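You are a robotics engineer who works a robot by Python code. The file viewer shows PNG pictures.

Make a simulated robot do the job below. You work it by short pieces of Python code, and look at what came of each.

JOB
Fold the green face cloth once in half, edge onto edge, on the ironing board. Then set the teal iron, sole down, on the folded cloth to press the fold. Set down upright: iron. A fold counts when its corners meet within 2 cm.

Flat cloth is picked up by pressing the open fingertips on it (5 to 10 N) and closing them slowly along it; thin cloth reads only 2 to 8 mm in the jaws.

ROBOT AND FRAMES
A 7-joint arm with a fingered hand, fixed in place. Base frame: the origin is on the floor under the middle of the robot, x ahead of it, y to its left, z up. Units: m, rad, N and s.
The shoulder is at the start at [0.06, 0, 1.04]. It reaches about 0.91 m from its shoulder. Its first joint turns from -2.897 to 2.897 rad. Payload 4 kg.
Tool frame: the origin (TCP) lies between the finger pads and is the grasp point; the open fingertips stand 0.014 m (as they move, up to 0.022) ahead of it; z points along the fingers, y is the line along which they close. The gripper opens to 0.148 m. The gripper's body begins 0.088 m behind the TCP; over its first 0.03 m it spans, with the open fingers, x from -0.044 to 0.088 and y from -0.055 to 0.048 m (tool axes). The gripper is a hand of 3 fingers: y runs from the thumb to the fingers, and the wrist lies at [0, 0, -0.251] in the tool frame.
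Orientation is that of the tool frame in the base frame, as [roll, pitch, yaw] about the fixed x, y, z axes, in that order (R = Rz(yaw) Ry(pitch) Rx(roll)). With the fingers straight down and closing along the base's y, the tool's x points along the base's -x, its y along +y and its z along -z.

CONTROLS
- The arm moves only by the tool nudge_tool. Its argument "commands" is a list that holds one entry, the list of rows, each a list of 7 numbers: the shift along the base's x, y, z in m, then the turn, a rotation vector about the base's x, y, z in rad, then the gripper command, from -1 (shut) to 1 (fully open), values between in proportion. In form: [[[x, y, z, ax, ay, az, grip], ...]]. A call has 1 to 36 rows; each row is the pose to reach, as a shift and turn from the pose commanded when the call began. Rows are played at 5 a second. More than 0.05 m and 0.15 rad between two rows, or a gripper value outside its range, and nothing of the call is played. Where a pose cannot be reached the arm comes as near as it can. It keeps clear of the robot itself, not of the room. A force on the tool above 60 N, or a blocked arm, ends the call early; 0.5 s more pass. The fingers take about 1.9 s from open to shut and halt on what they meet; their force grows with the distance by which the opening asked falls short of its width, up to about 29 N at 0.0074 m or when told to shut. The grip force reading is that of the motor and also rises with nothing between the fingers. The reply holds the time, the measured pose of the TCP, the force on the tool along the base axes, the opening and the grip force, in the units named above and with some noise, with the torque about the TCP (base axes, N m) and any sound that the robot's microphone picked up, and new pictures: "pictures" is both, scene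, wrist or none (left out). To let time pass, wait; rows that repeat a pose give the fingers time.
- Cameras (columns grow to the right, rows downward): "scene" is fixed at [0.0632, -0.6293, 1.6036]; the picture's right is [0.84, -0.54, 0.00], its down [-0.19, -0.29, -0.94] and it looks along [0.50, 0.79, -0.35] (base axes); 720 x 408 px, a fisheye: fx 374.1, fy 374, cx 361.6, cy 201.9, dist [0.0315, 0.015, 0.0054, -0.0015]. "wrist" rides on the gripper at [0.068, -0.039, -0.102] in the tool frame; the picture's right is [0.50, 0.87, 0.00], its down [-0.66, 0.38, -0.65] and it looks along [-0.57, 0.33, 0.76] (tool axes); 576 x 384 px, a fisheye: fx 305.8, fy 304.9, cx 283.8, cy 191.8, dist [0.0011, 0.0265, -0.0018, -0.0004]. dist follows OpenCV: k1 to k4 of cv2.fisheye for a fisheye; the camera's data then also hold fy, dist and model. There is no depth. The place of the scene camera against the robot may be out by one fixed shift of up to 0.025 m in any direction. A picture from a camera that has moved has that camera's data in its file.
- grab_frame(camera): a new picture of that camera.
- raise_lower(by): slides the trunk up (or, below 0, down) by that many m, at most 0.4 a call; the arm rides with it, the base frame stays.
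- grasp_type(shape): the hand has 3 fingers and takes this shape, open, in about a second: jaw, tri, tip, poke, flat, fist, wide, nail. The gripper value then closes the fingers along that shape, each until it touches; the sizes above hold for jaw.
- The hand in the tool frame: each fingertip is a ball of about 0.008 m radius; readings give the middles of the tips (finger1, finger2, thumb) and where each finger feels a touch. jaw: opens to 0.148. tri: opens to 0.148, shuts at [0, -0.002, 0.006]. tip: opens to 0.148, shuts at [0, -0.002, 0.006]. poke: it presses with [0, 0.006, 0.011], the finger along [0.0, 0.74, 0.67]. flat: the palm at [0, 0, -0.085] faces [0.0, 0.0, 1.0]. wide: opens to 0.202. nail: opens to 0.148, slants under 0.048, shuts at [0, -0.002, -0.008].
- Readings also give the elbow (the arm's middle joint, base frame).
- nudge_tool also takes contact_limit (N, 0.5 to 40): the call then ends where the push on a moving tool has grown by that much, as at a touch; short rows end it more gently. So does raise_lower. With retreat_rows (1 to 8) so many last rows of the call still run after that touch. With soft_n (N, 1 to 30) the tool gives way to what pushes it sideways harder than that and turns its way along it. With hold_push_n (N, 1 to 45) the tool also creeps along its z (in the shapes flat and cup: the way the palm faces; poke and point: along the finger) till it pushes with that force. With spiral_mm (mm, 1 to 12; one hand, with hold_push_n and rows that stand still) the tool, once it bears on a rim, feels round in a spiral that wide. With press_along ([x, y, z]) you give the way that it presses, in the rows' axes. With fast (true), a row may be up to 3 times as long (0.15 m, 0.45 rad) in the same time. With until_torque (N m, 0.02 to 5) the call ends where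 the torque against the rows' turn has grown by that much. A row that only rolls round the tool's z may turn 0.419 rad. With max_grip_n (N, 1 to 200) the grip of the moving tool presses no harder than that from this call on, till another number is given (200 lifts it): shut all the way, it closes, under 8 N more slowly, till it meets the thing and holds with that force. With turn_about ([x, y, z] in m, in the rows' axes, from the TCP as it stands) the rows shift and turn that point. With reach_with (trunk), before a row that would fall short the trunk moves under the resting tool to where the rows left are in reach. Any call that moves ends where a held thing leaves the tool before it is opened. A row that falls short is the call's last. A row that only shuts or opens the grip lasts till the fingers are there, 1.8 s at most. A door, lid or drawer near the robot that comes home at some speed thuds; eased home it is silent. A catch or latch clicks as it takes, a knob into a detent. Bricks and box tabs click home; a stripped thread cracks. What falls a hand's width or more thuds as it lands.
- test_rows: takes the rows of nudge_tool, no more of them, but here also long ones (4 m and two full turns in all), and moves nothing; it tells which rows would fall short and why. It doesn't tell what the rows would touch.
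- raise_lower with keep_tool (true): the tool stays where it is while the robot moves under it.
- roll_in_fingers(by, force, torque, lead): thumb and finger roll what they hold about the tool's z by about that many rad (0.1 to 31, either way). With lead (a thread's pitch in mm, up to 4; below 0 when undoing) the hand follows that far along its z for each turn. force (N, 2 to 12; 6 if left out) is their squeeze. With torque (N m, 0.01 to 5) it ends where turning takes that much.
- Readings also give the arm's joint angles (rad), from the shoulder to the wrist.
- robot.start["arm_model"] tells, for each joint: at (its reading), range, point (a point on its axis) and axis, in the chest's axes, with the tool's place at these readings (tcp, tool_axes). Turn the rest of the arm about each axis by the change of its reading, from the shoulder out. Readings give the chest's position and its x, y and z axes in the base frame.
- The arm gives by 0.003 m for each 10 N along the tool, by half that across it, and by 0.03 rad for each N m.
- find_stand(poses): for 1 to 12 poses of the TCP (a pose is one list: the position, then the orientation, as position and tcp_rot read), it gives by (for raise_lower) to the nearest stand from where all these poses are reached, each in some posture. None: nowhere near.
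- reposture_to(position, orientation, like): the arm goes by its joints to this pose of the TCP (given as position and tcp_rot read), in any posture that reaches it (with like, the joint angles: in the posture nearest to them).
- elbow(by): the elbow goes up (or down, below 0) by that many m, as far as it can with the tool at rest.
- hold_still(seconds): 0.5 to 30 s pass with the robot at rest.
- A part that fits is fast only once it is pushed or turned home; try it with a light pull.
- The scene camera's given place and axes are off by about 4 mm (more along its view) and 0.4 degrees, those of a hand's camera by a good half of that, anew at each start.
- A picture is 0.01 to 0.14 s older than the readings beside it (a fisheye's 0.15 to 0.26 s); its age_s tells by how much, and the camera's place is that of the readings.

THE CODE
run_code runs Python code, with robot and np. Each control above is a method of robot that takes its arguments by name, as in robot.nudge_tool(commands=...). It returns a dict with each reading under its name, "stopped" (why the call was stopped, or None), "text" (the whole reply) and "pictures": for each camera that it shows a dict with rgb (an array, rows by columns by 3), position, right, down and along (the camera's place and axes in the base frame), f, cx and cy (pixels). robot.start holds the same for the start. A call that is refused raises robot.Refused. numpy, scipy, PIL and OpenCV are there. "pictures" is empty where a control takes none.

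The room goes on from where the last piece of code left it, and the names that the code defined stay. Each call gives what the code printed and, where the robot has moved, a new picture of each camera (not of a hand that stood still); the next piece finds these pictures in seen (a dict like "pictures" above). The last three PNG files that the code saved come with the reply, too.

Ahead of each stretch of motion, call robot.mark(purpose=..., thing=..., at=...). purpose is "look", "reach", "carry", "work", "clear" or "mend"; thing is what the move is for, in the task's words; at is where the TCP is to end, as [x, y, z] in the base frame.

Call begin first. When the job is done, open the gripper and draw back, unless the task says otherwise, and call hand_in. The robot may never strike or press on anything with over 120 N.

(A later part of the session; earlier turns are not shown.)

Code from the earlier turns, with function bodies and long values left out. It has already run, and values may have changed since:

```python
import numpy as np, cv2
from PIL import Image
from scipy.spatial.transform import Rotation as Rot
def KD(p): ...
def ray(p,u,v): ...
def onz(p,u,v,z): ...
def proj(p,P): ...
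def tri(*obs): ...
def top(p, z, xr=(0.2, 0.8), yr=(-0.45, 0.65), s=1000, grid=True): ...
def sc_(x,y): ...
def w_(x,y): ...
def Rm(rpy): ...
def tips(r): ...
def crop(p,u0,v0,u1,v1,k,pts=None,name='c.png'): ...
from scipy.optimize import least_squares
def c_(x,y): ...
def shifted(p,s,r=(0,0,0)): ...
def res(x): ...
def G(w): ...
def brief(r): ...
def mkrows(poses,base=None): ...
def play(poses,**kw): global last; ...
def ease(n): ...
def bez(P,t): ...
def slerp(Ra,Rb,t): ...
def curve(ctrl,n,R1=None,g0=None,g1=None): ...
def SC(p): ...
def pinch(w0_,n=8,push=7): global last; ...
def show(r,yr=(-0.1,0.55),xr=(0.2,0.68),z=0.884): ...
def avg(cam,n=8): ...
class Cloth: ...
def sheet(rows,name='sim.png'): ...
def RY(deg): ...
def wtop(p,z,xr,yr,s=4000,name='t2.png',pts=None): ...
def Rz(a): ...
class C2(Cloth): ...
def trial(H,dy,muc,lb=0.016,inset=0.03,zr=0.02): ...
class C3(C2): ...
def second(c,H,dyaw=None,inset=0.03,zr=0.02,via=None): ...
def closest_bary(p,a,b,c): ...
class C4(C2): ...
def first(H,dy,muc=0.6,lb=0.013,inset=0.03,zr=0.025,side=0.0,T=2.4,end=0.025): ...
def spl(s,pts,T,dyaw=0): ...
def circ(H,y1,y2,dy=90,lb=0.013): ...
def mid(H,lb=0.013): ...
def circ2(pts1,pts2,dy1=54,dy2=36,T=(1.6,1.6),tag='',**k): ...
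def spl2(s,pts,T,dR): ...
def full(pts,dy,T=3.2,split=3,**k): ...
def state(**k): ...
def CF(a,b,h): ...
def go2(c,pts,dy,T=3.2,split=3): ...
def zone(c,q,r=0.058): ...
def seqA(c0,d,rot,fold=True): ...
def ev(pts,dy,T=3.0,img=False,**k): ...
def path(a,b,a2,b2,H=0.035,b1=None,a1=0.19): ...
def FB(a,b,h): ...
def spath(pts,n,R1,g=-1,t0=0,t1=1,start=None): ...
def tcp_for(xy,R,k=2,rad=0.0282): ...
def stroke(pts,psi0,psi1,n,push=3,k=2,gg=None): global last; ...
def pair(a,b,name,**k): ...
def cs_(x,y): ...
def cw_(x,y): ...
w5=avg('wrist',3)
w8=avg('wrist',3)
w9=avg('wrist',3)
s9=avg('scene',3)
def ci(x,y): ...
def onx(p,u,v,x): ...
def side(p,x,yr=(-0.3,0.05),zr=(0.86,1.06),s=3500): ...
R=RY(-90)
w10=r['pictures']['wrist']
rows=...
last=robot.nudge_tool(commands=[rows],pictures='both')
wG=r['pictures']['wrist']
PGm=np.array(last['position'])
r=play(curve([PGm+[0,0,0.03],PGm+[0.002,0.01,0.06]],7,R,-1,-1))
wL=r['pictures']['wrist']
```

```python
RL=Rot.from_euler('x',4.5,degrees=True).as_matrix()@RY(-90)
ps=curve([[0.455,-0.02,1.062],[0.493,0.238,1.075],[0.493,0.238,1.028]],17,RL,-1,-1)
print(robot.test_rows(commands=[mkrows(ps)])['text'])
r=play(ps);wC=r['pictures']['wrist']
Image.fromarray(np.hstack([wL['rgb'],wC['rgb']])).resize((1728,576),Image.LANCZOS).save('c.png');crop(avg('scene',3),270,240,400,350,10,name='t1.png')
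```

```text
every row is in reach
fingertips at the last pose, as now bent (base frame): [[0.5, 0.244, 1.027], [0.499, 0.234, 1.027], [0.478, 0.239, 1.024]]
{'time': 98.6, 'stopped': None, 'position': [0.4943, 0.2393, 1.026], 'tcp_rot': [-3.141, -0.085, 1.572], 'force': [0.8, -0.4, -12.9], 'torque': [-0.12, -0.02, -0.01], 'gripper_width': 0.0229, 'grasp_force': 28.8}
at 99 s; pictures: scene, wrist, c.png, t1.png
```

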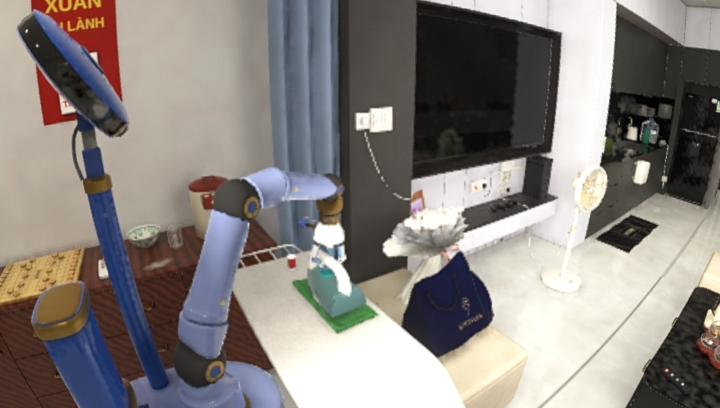

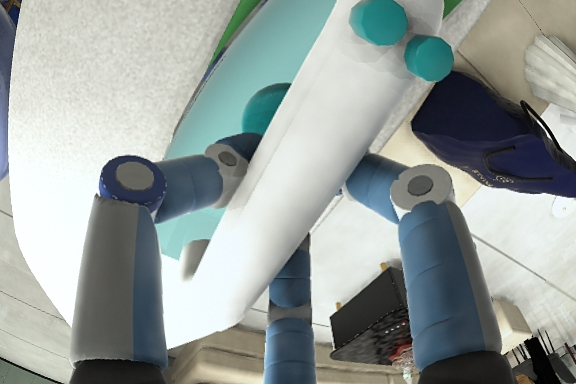

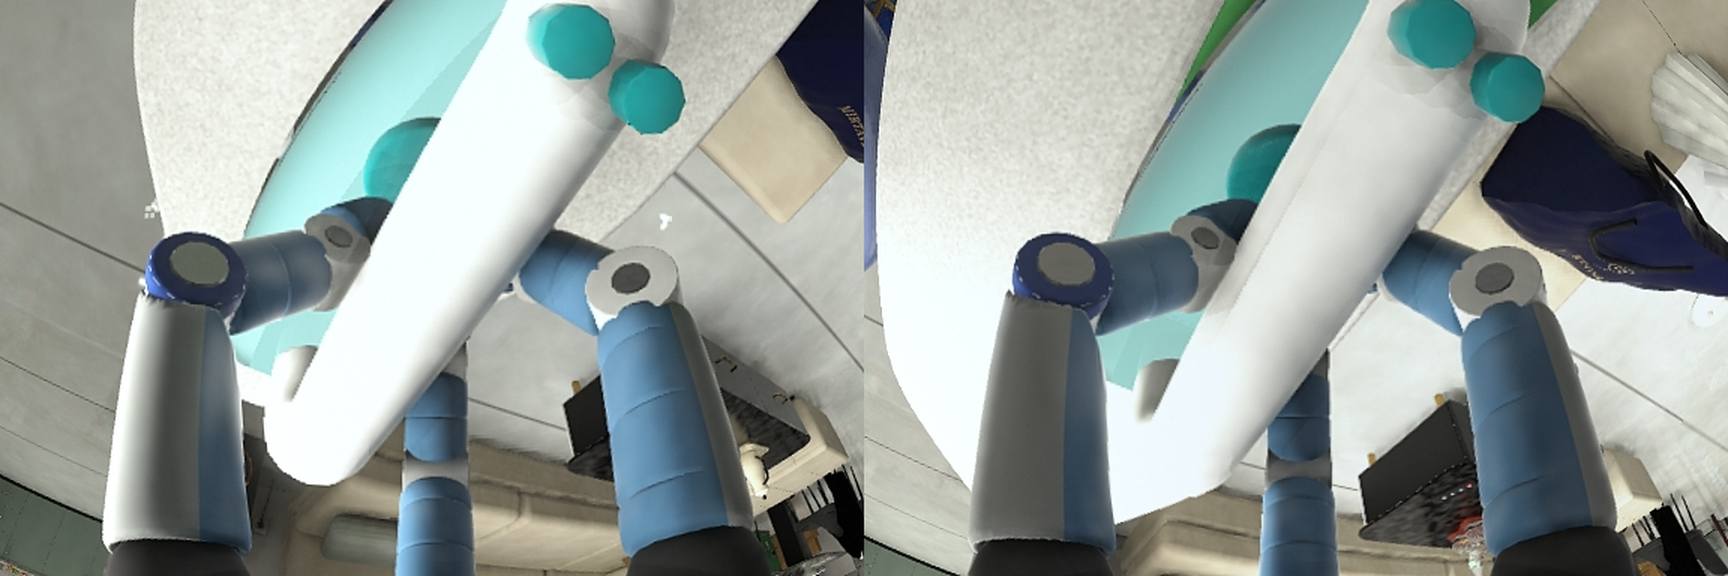

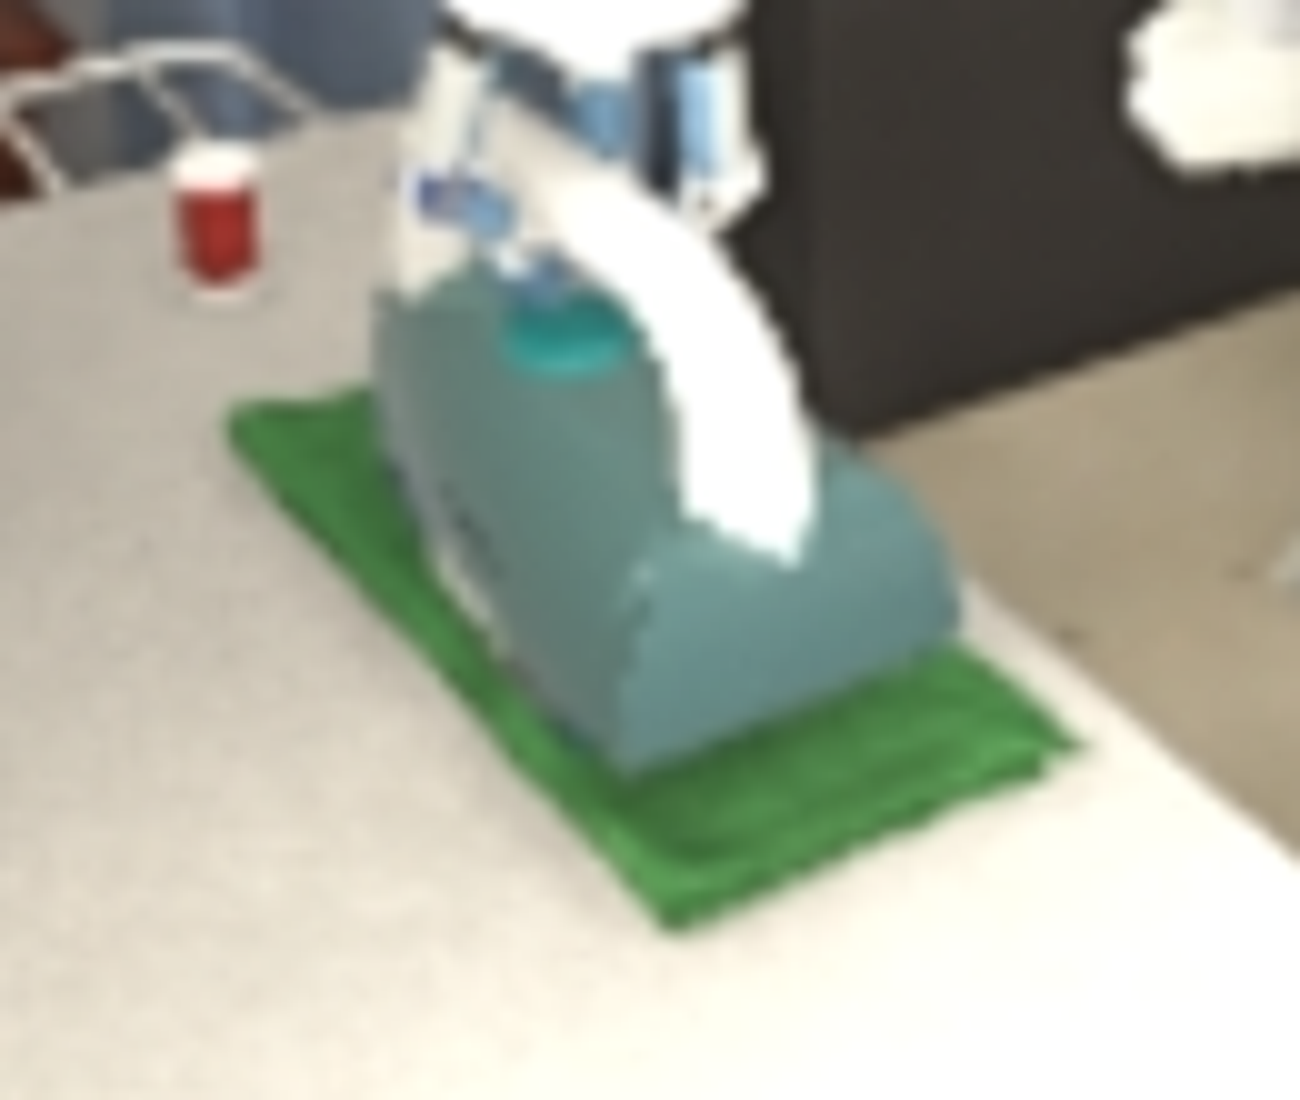

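```python
X=0.4925
r=play([([X,y,z],RL,-1) for y,z in [(0.243,1.017),(0.245,1.008),(0.2415,1.003),(0.238,0.998),(0.238,0.995),(0.238,0.992),(0.238,0.989),(0.238,0.986),(0.238,0.983)]],contact_limit=11)
print(r['text']);wD=r['pictures']['wrist']
Image.fromarray(np.hstack([wC['rgb'],wD['rgb']])).resize((1728,576),Image.LANCZOS).save('c.png');crop(avg('scene',3),270,240,400,350,10,name='t1.png')
```

```text
{'time': 101.2, 'stopped': "stopped in row 9: the force on the tool changed by as much as was asked; the commanded pose now lies on the row's line, as far along as the tool got", 'position': [0.4919, 0.2382, 0.9961], 'tcp_rot': [3.142, -0.082, 1.567], 'force': [-0.2, -0.2, -9.3], 'torque': [0.0, 0.0, -0.05], 'gripper_width': 0.02, 'grasp_force': 29.4}
time: 101.2
position: [0.4919, 0.2382, 0.9961]
tcp_rot: [3.142, -0.082, 1.567]
force: [-0.2, -0.2, -9.3]
torque: [0.0, 0.0, -0.05]
gripper_width: 0.02
grasp_force: 29.4
shape: jaw
fingertips: [[0.0049, 0.0037, 0.0009], [-0.0042, 0.0032, 0.0001], [0.0004, -0.0106, 0.0007]]
touch: [[0.0238, 0.0087, -0.0154], [-0.0258, 0.009, -0.0208], [-0.0002, -0.0154, -0.0124]]
joint angles: [-0.443, 0.417, 0.028, 1.536, 0.068, 1.152, 0.445]
elbow: [0.2102, 0.0735, 1.3314]
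joints allow a turn about the tool's z of: [2.793, -4.189]
trunk travel left (down, up): [-0.475, 0.115]
chest position: [0.0012, -0.0003, 1.0393]
chest axes: [[1.0, 0.0001, -0.0006], [-0.0001, 1.0, -0.0003], [0.0006, 0.0003, 1.0]]
stopped in row 9: the force on the tool changed by as much as was asked; the commanded pose now lies on the row's line, as far along as the tool got
at 101 s; pictures: scene, wrist, c.png, t1.png
```

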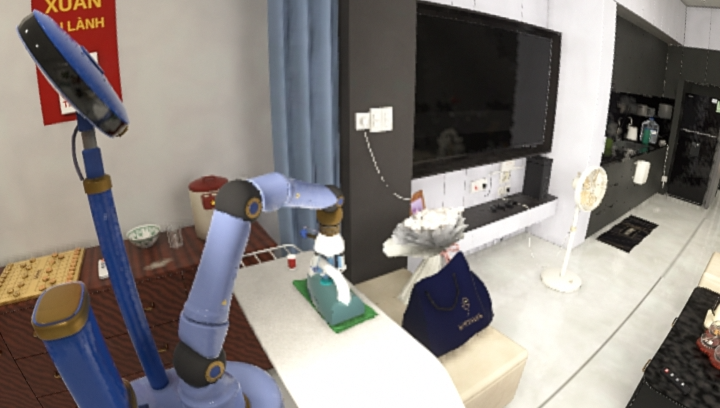

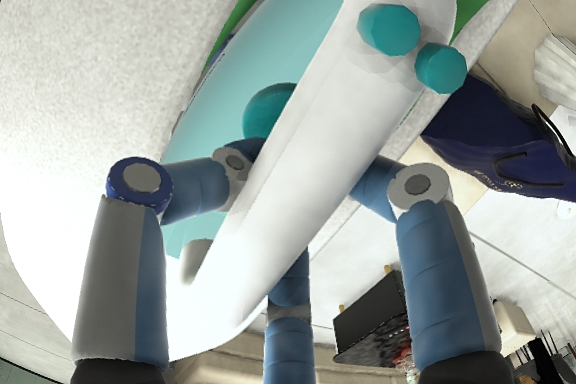

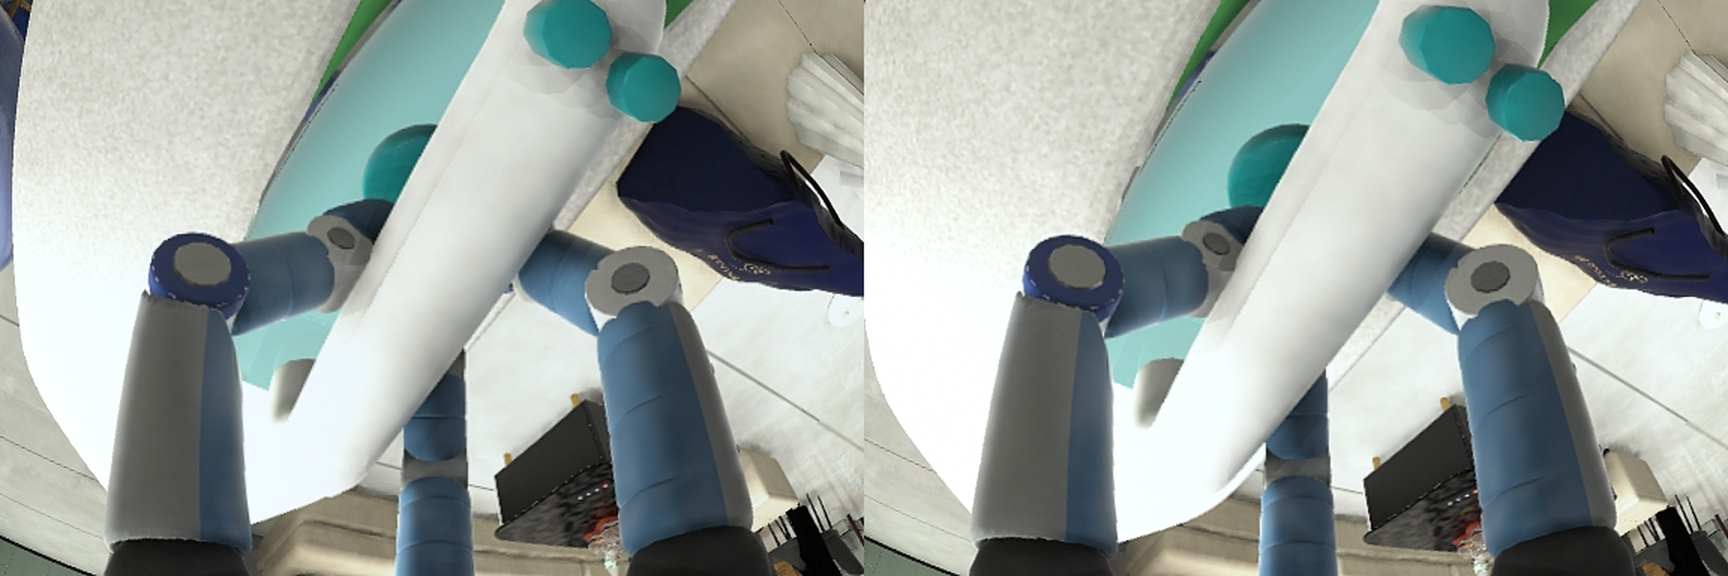

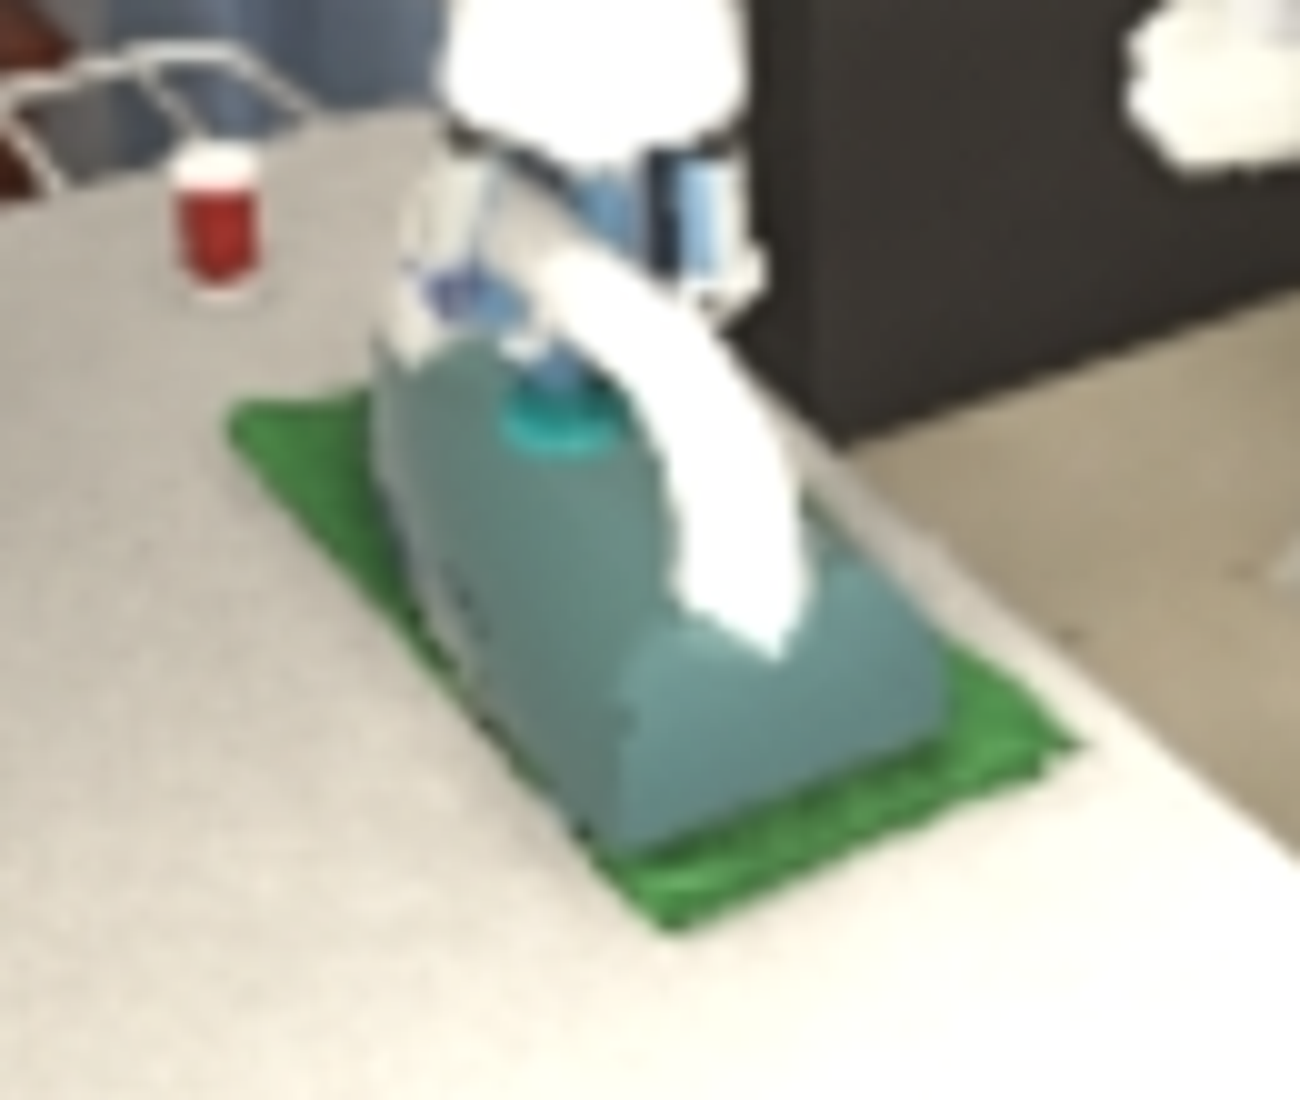

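```python
robot.mark(purpose='clear',thing='teal iron',at=[0.492,0.235,0.995])
ws=[0.012,0.018,0.023,0.028,0.034,0.042,0.052,0.066,0.082,0.098,0.112,0.125]
rows=[[0,-0.003*min(1,(i+1)/5),-0.004*min(1,(i+1)/4),0,0,0,G(wd)] for i,wd in enumerate(ws)]
last=robot.nudge_tool(commands=[rows],pictures='both');r=last;print(r['text']);print(tips(r))
Image.fromarray(r['pictures']['wrist']['rgb']).resize((1152,768),Image.LANCZOS).save('c.png');crop(avg('scene',3),270,240,400,350,10,name='t1.png')
```

```text
time: 106.7
position: [0.493, 0.2354, 0.9908]
tcp_rot: [3.142, -0.084, 1.567]
force: [0.6, -0.1, 0.5]
mean force: [-0.06, 0.11, 0.01]
torque: [0.02, -0.02, -0.02]
gripper_width: 0.1245
grasp_force: 0.0
shape: jaw
fingertips: [[0.0604, 0.0355, 0.0061], [-0.0616, 0.0348, 0.0055], [-0.0001, -0.0701, 0.0054]]
joint angles: [-0.44, 0.417, 0.028, 1.55, 0.07, 1.136, 0.44]
elbow: [0.2151, 0.0706, 1.3305]
joints allow a turn about the tool's z of: [2.793, -4.189]
trunk travel left (down, up): [-0.475, 0.115]
chest position: [0.0001, -0.0004, 1.0395]
chest axes: [[1.0, 0.0, -0.0001], [0.0, 1.0, -0.0001], [0.0001, 0.0001, 1.0]]
[[0.52872769 0.29596485 0.98977473]
 [0.52756623 0.17434818 0.98013695]
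 [0.42289964 0.23601715 0.9854391 ]]
at 107 s; pictures: scene, wrist, c.png, t1.png
```

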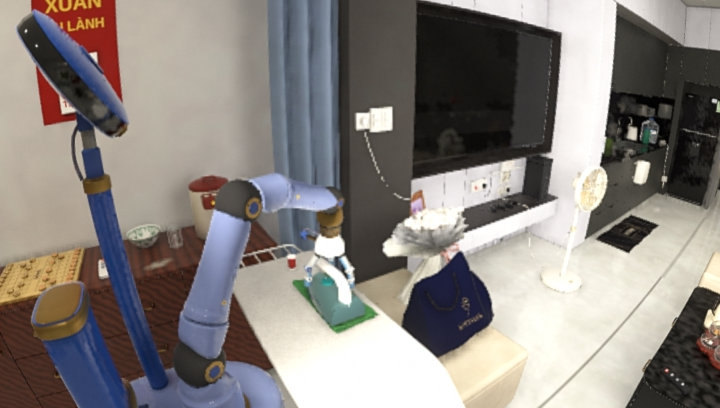

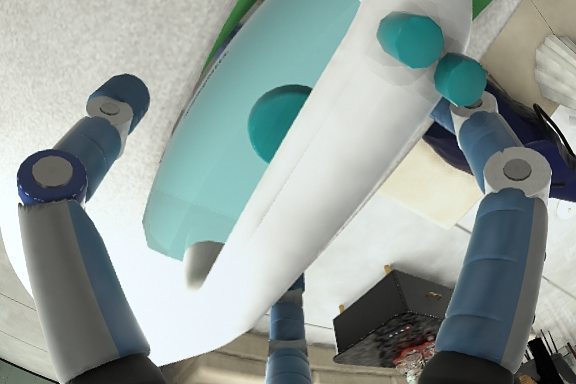

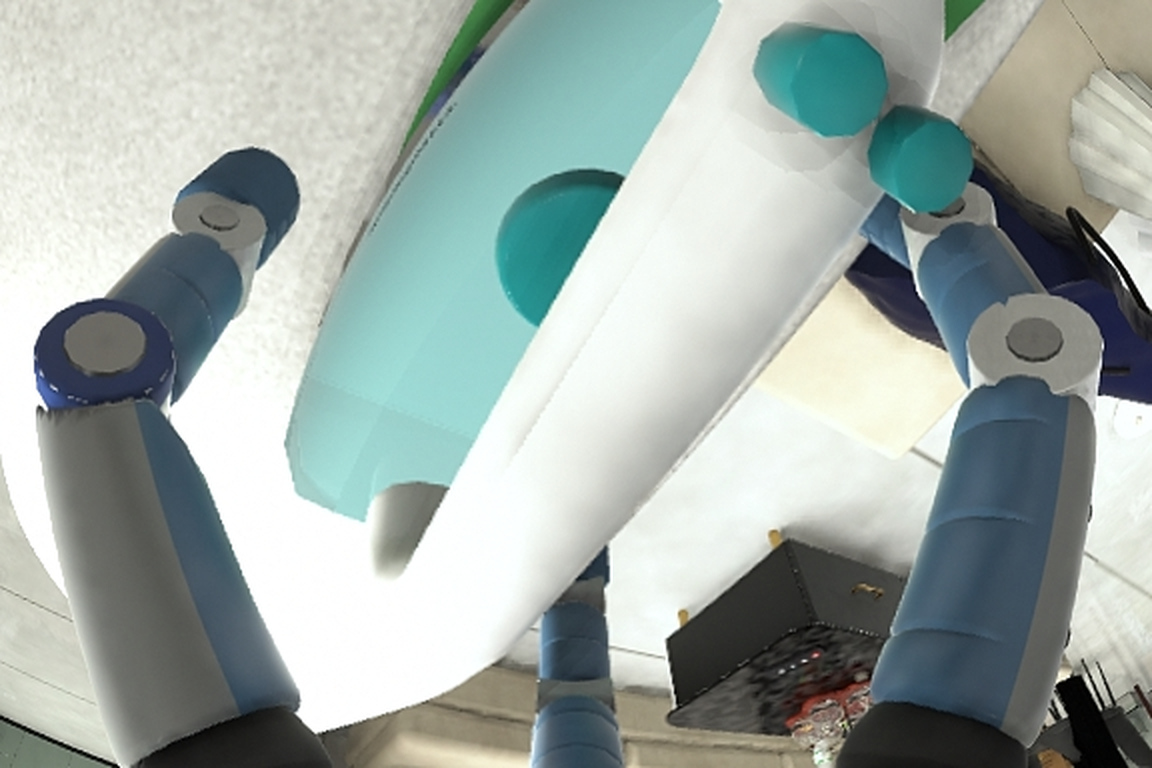

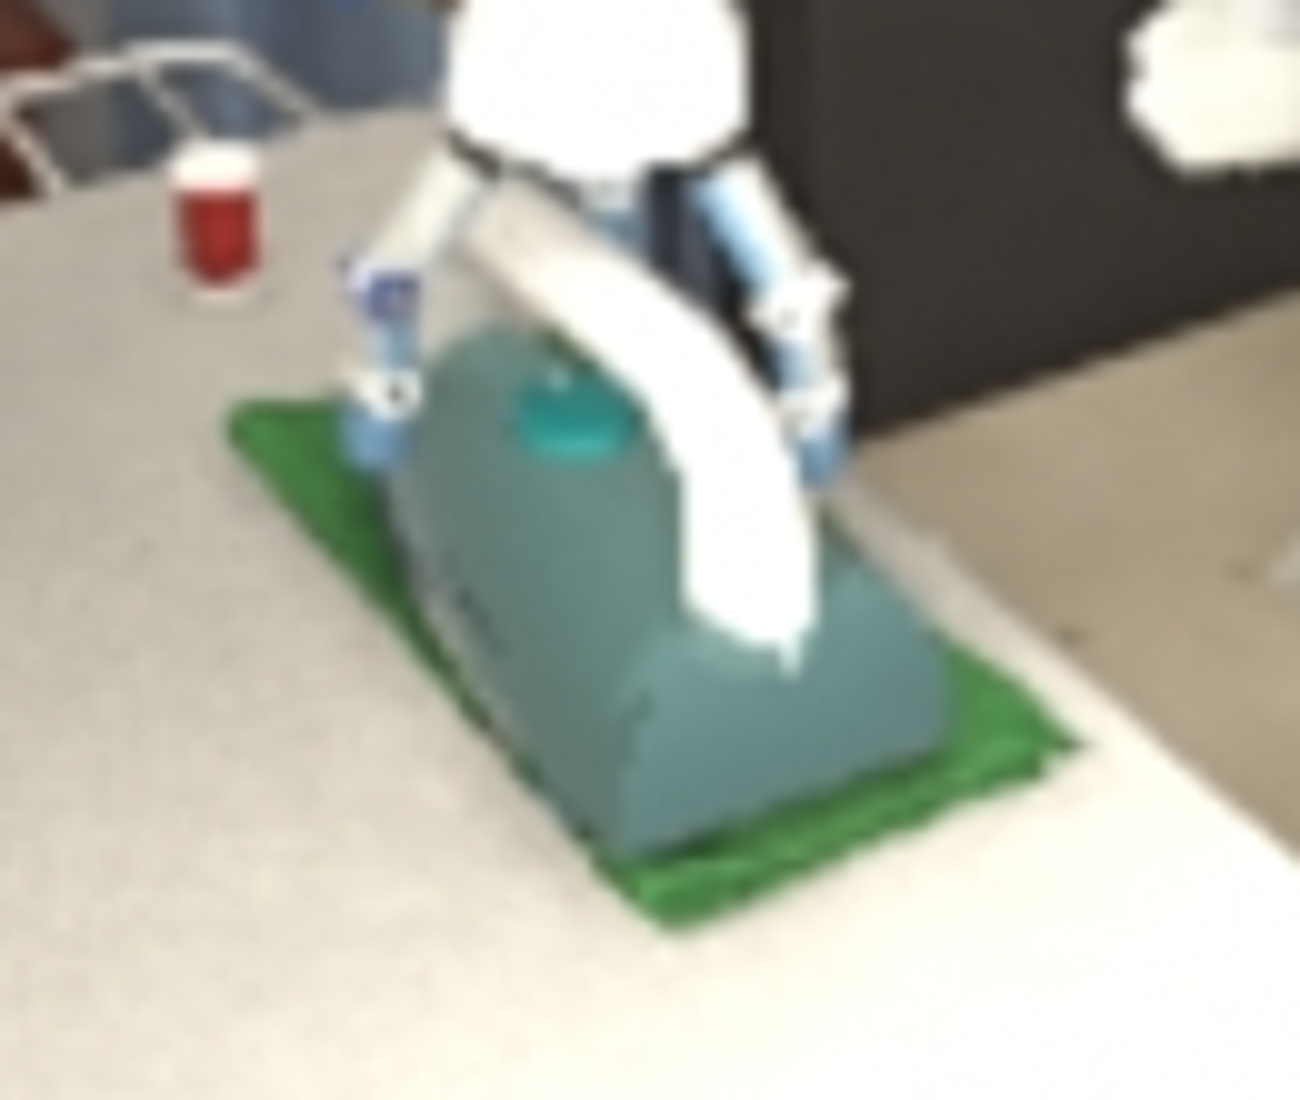

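```python
w11=avg('wrist',4)
def big(p,k=2.5): return cv2.resize(p['rgb'],None,fx=k,fy=k,interpolation=cv2.INTER_CUBIC)
Image.fromarray(big(w10)[0:800,300:1300]).save('t1.png');Image.fromarray(big(w11)[0:800,300:1300]).save('t2.png')
```

```text
at 107 s; pictures: t1.png, t2.png
```

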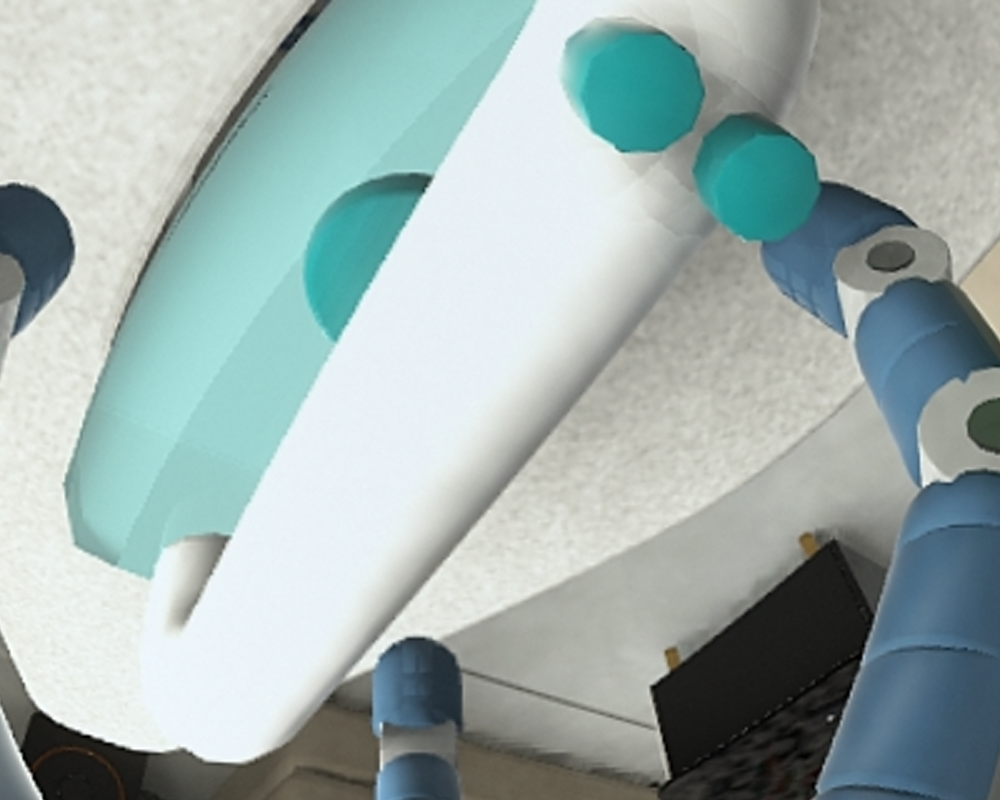

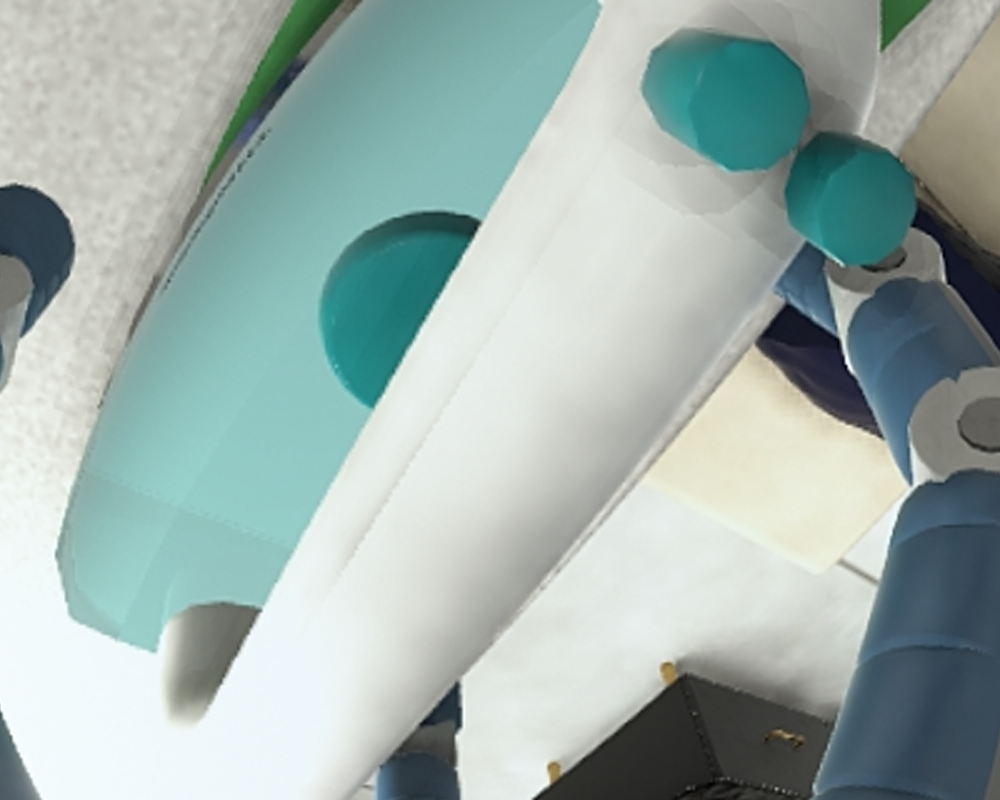

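```python
def b_(x,y): return w_(x+300,y)
f10=[(643,93),(768,188),(64,485),(74,545),(118,566),(267,93),(192,194),(104,409),(162,549)]
f11=[(750,108),(868,205),(55,556),(70,618),(115,638),(269,129),(163,293),(85,471),(166,622)]
P=[tri((w10,*b_(*f10[0])),(w9,*w_(626,219)))[0],tri((w10,*b_(*f10[1])),(w9,*w_(686,250)))[0],
   tri((w10,*b_(*f10[2])),(w9,*w_(392,425)))[0],tri((w10,*b_(*f10[3])),(w9,*w_(399,459)))[0],tri((w10,*b_(*f10[4])),(w9,*w_(425,468)))[0],onz(w10,*b_(*f10[5]),0.905)]
P=np.array(P);print(P.round(3));c=np.array([0.431,-0.105,0.881])
def rs(x): return (proj(w11,(P-c)@Rot.from_rotvec(x[3:]).as_matrix().T+x[:3])-np.array([b_(*q) for q in f11[:6]])).ravel()
f=least_squares(rs,[0.486,0.26,0.887,0,0,0]);print('sole centre',f.x[:3].round(4),'rot deg',np.degrees(f.x[3:]).round(1),f.fun.round(1))
```

```text
[[ 0.421 -0.06   1.033]
 [ 0.437 -0.06   1.032]
 [ 0.374 -0.263  0.908]
 [ 0.386 -0.249  0.944]
 [ 0.4   -0.233  0.958]
 [ 0.386 -0.11   0.905]]
sole centre [0.4921 0.257  0.8885] rot deg [-0.2  0.6  0.8] [ 0.9 -1.8 -0.6  1.6  0.4 -1.1  0.1 -0.8  0.6 -0.3 -1.6  2.5]
at 107 s; pictures: none, as the robot has not moved
```

```python
robot.mark(purpose='clear',thing='teal iron',at=[0.41,0.36,1.17])
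ps=curve([[0.507,0.235,1.01],[0.507,0.235,1.06],[0.50,0.25,1.10]],8,RY(-90),1,1)
r=play(ps);w12=avg('wrist',4)
r=play(curve([[0.48,0.29,1.16],[0.41,0.36,1.17]],8,RY(-90),1,1));w13=avg('wrist',4);s13=avg('scene',4)
a=top(w12,0.885,xr=(0.53,0.63),yr=(0.07,0.17),s=7000);b=top(w13,0.885,xr=(0.53,0.63),yr=(0.36,0.46),s=7000)
Image.fromarray(np.hstack([b,a])).save('t2.png')
Image.fromarray(w13['rgb']).resize((1440,960),Image.LANCZOS).save('c.png');crop(s13,270,240,400,350,10,name='t1.png')
```

```text
{'time': 108.5, 'stopped': None, 'position': [0.4984, 0.2495, 1.1005], 'tcp_rot': [3.134, 0.003, 1.569], 'force': [-0.4, 0.3, 0.7], 'torque': [-0.01, -0.03, 0.0], 'gripper_width': 0.1473, 'grasp_force': 0.0}
{'time': 111.3, 'stopped': None, 'position': [0.412, 0.36, 1.1689], 'tcp_rot': [-3.137, 0.003, 1.576], 'force': [0.1, 0.2, -0.5], 'torque': [0.01, -0.02, 0.01], 'gripper_width': 0.1473, 'grasp_force': 0.1}
at 111 s; pictures: scene, wrist, t2.png, c.png, t1.png
```

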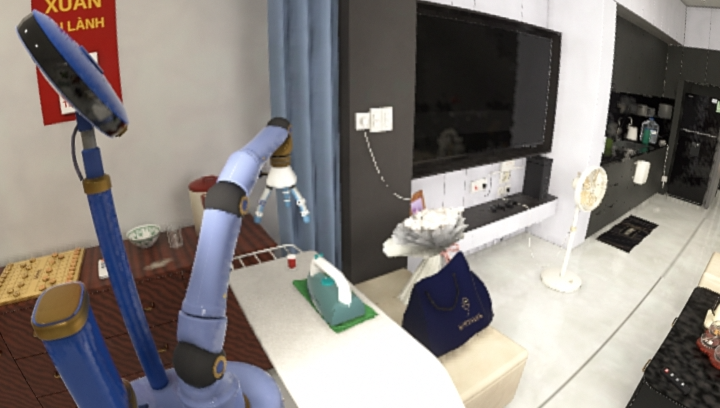

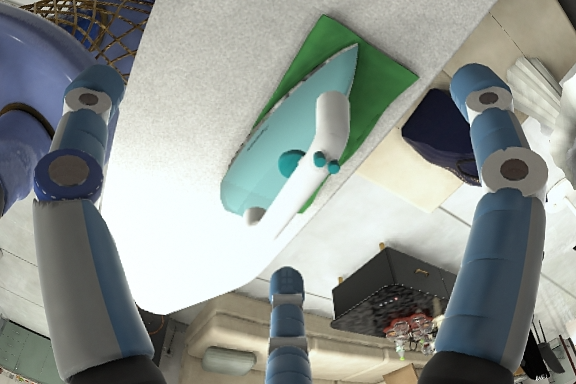

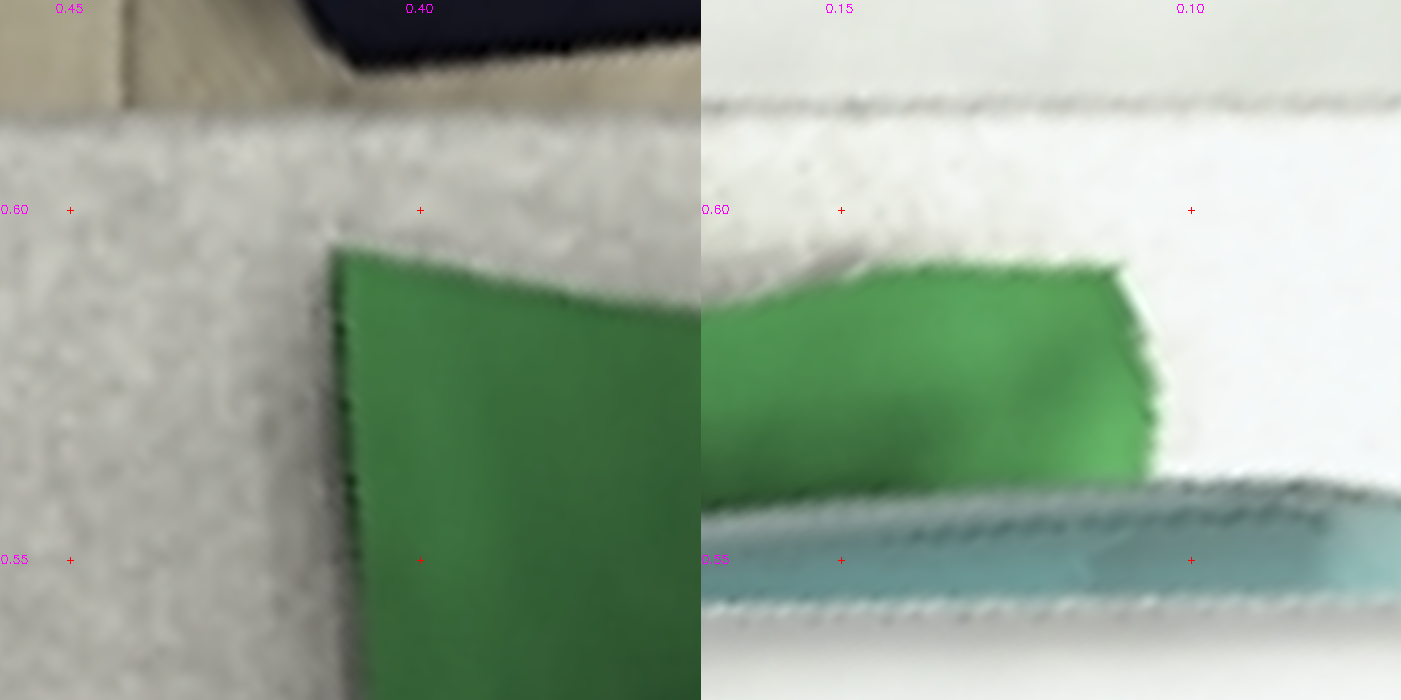

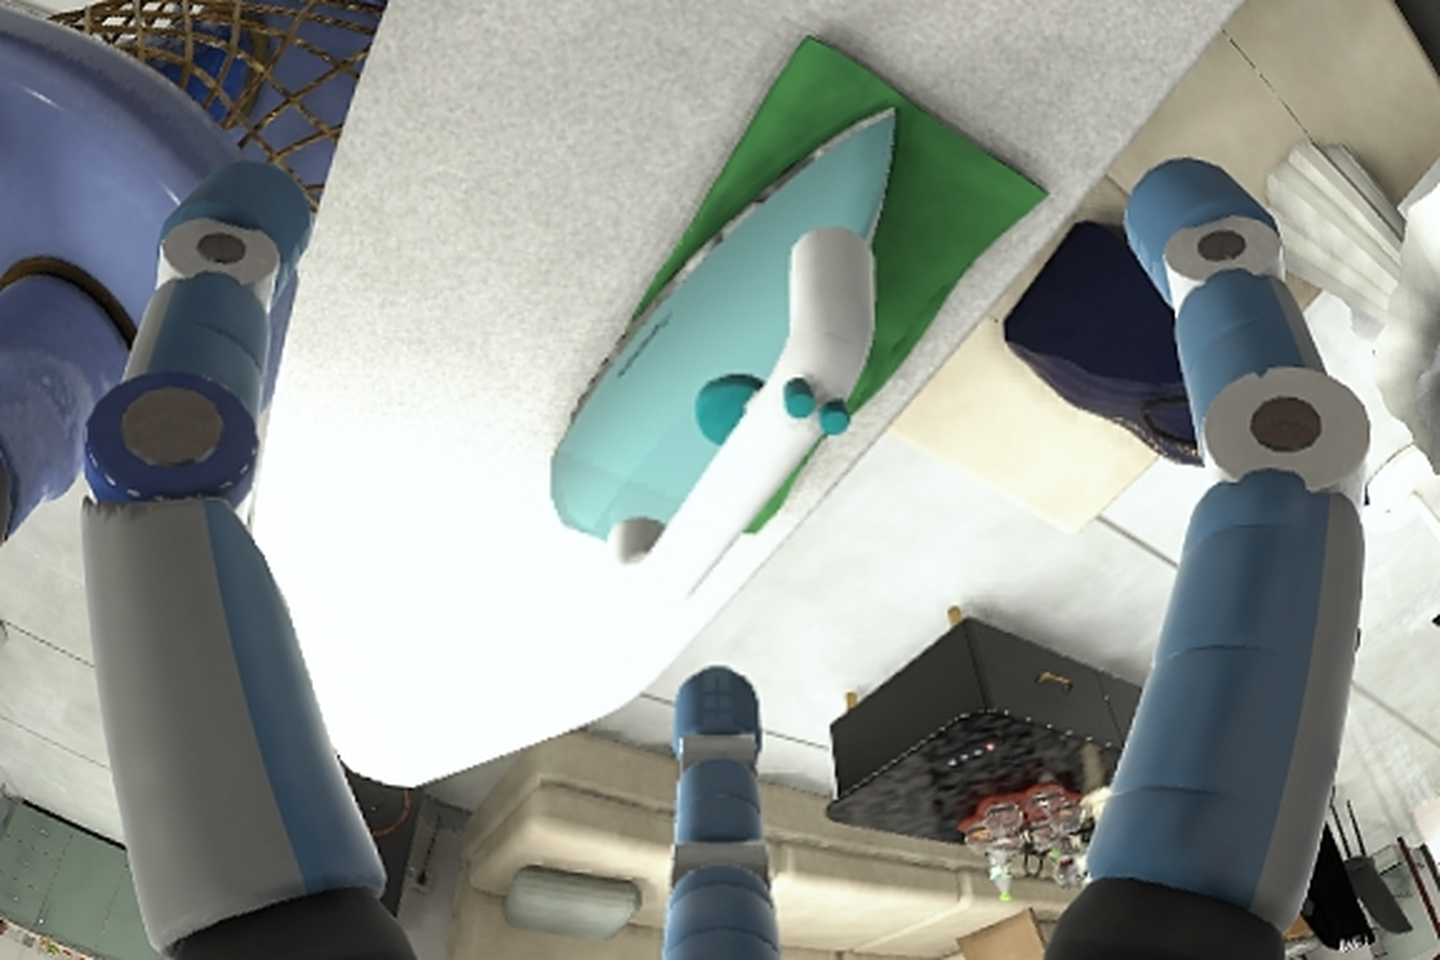

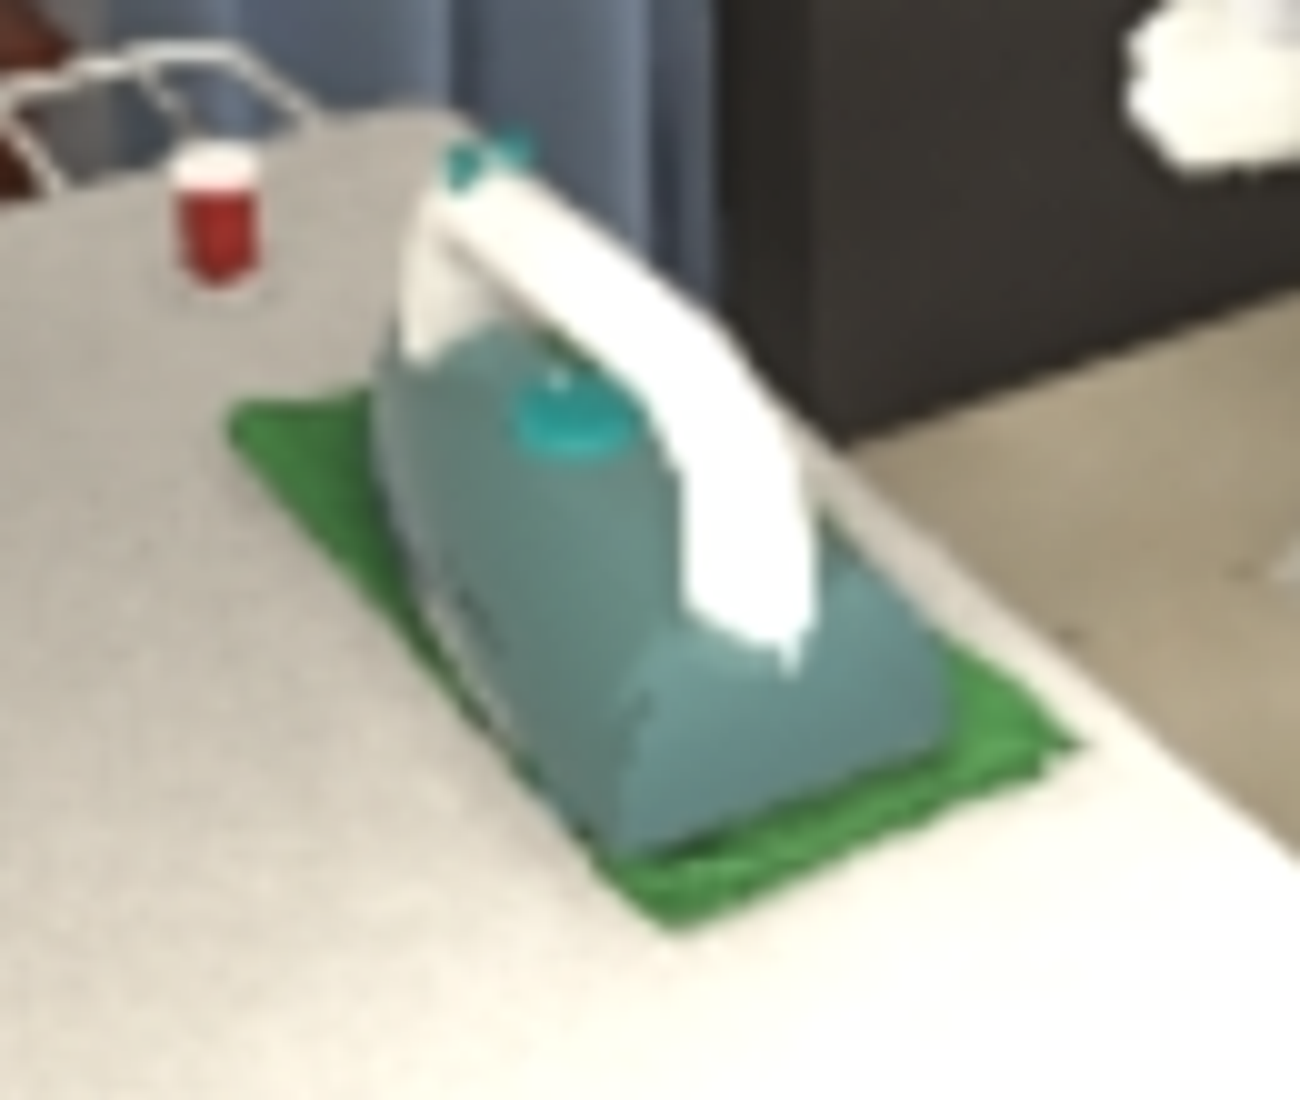

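```python
def cr(p): return cv2.resize(p['rgb'][302:326,358:386],None,fx=22,fy=22,interpolation=cv2.INTER_CUBIC)
Image.fromarray(np.hstack([cr(s9),cr(s13)])).save('c.png')
print('right pair (before iron):',np.linalg.norm(onz(w8,*w_(865,199),0.8845)-onz(w8,*w_(814,162),0.883)).round(4))
print('left pair (before iron):',np.linalg.norm(onz(w5,*w_(822,209),0.887)-onz(w5,*w_(790,188),0.883)).round(4))
print('left top corner then/now',onz(w5,*w_(822,209),0.888).round(4),onz(w13,*w_(1047,192),0.888).round(4))
```

```text
right pair (before iron): 0.0138
left pair (before iron): 0.0095
left top corner then/now [0.5908 0.4102 0.888 ] [0.5914 0.4126 0.888 ]
at 111 s; pictures: c.png
```

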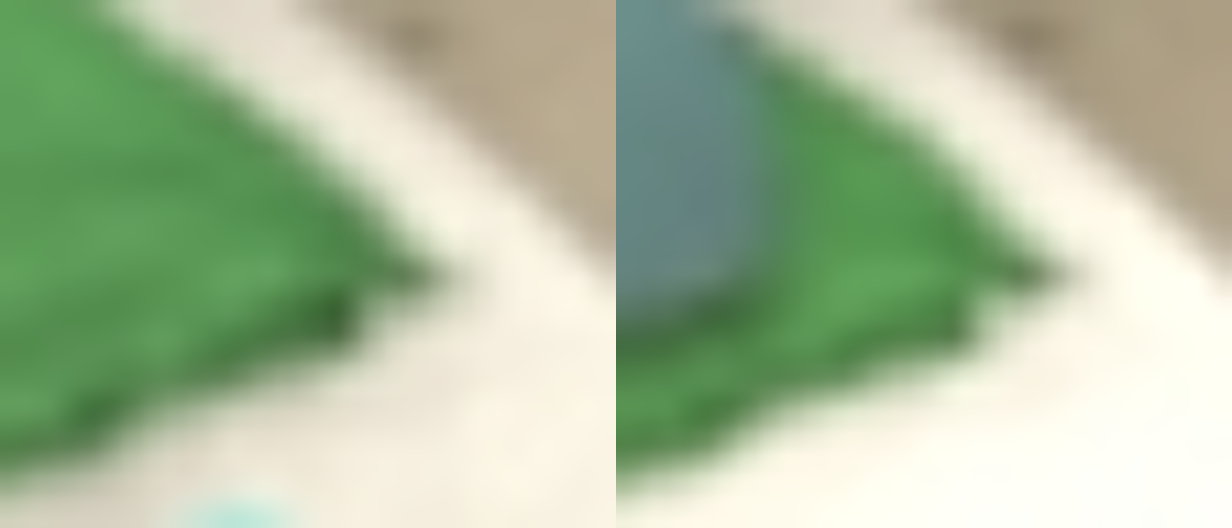

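Request:
hand_in()

```text
Handed in.
```

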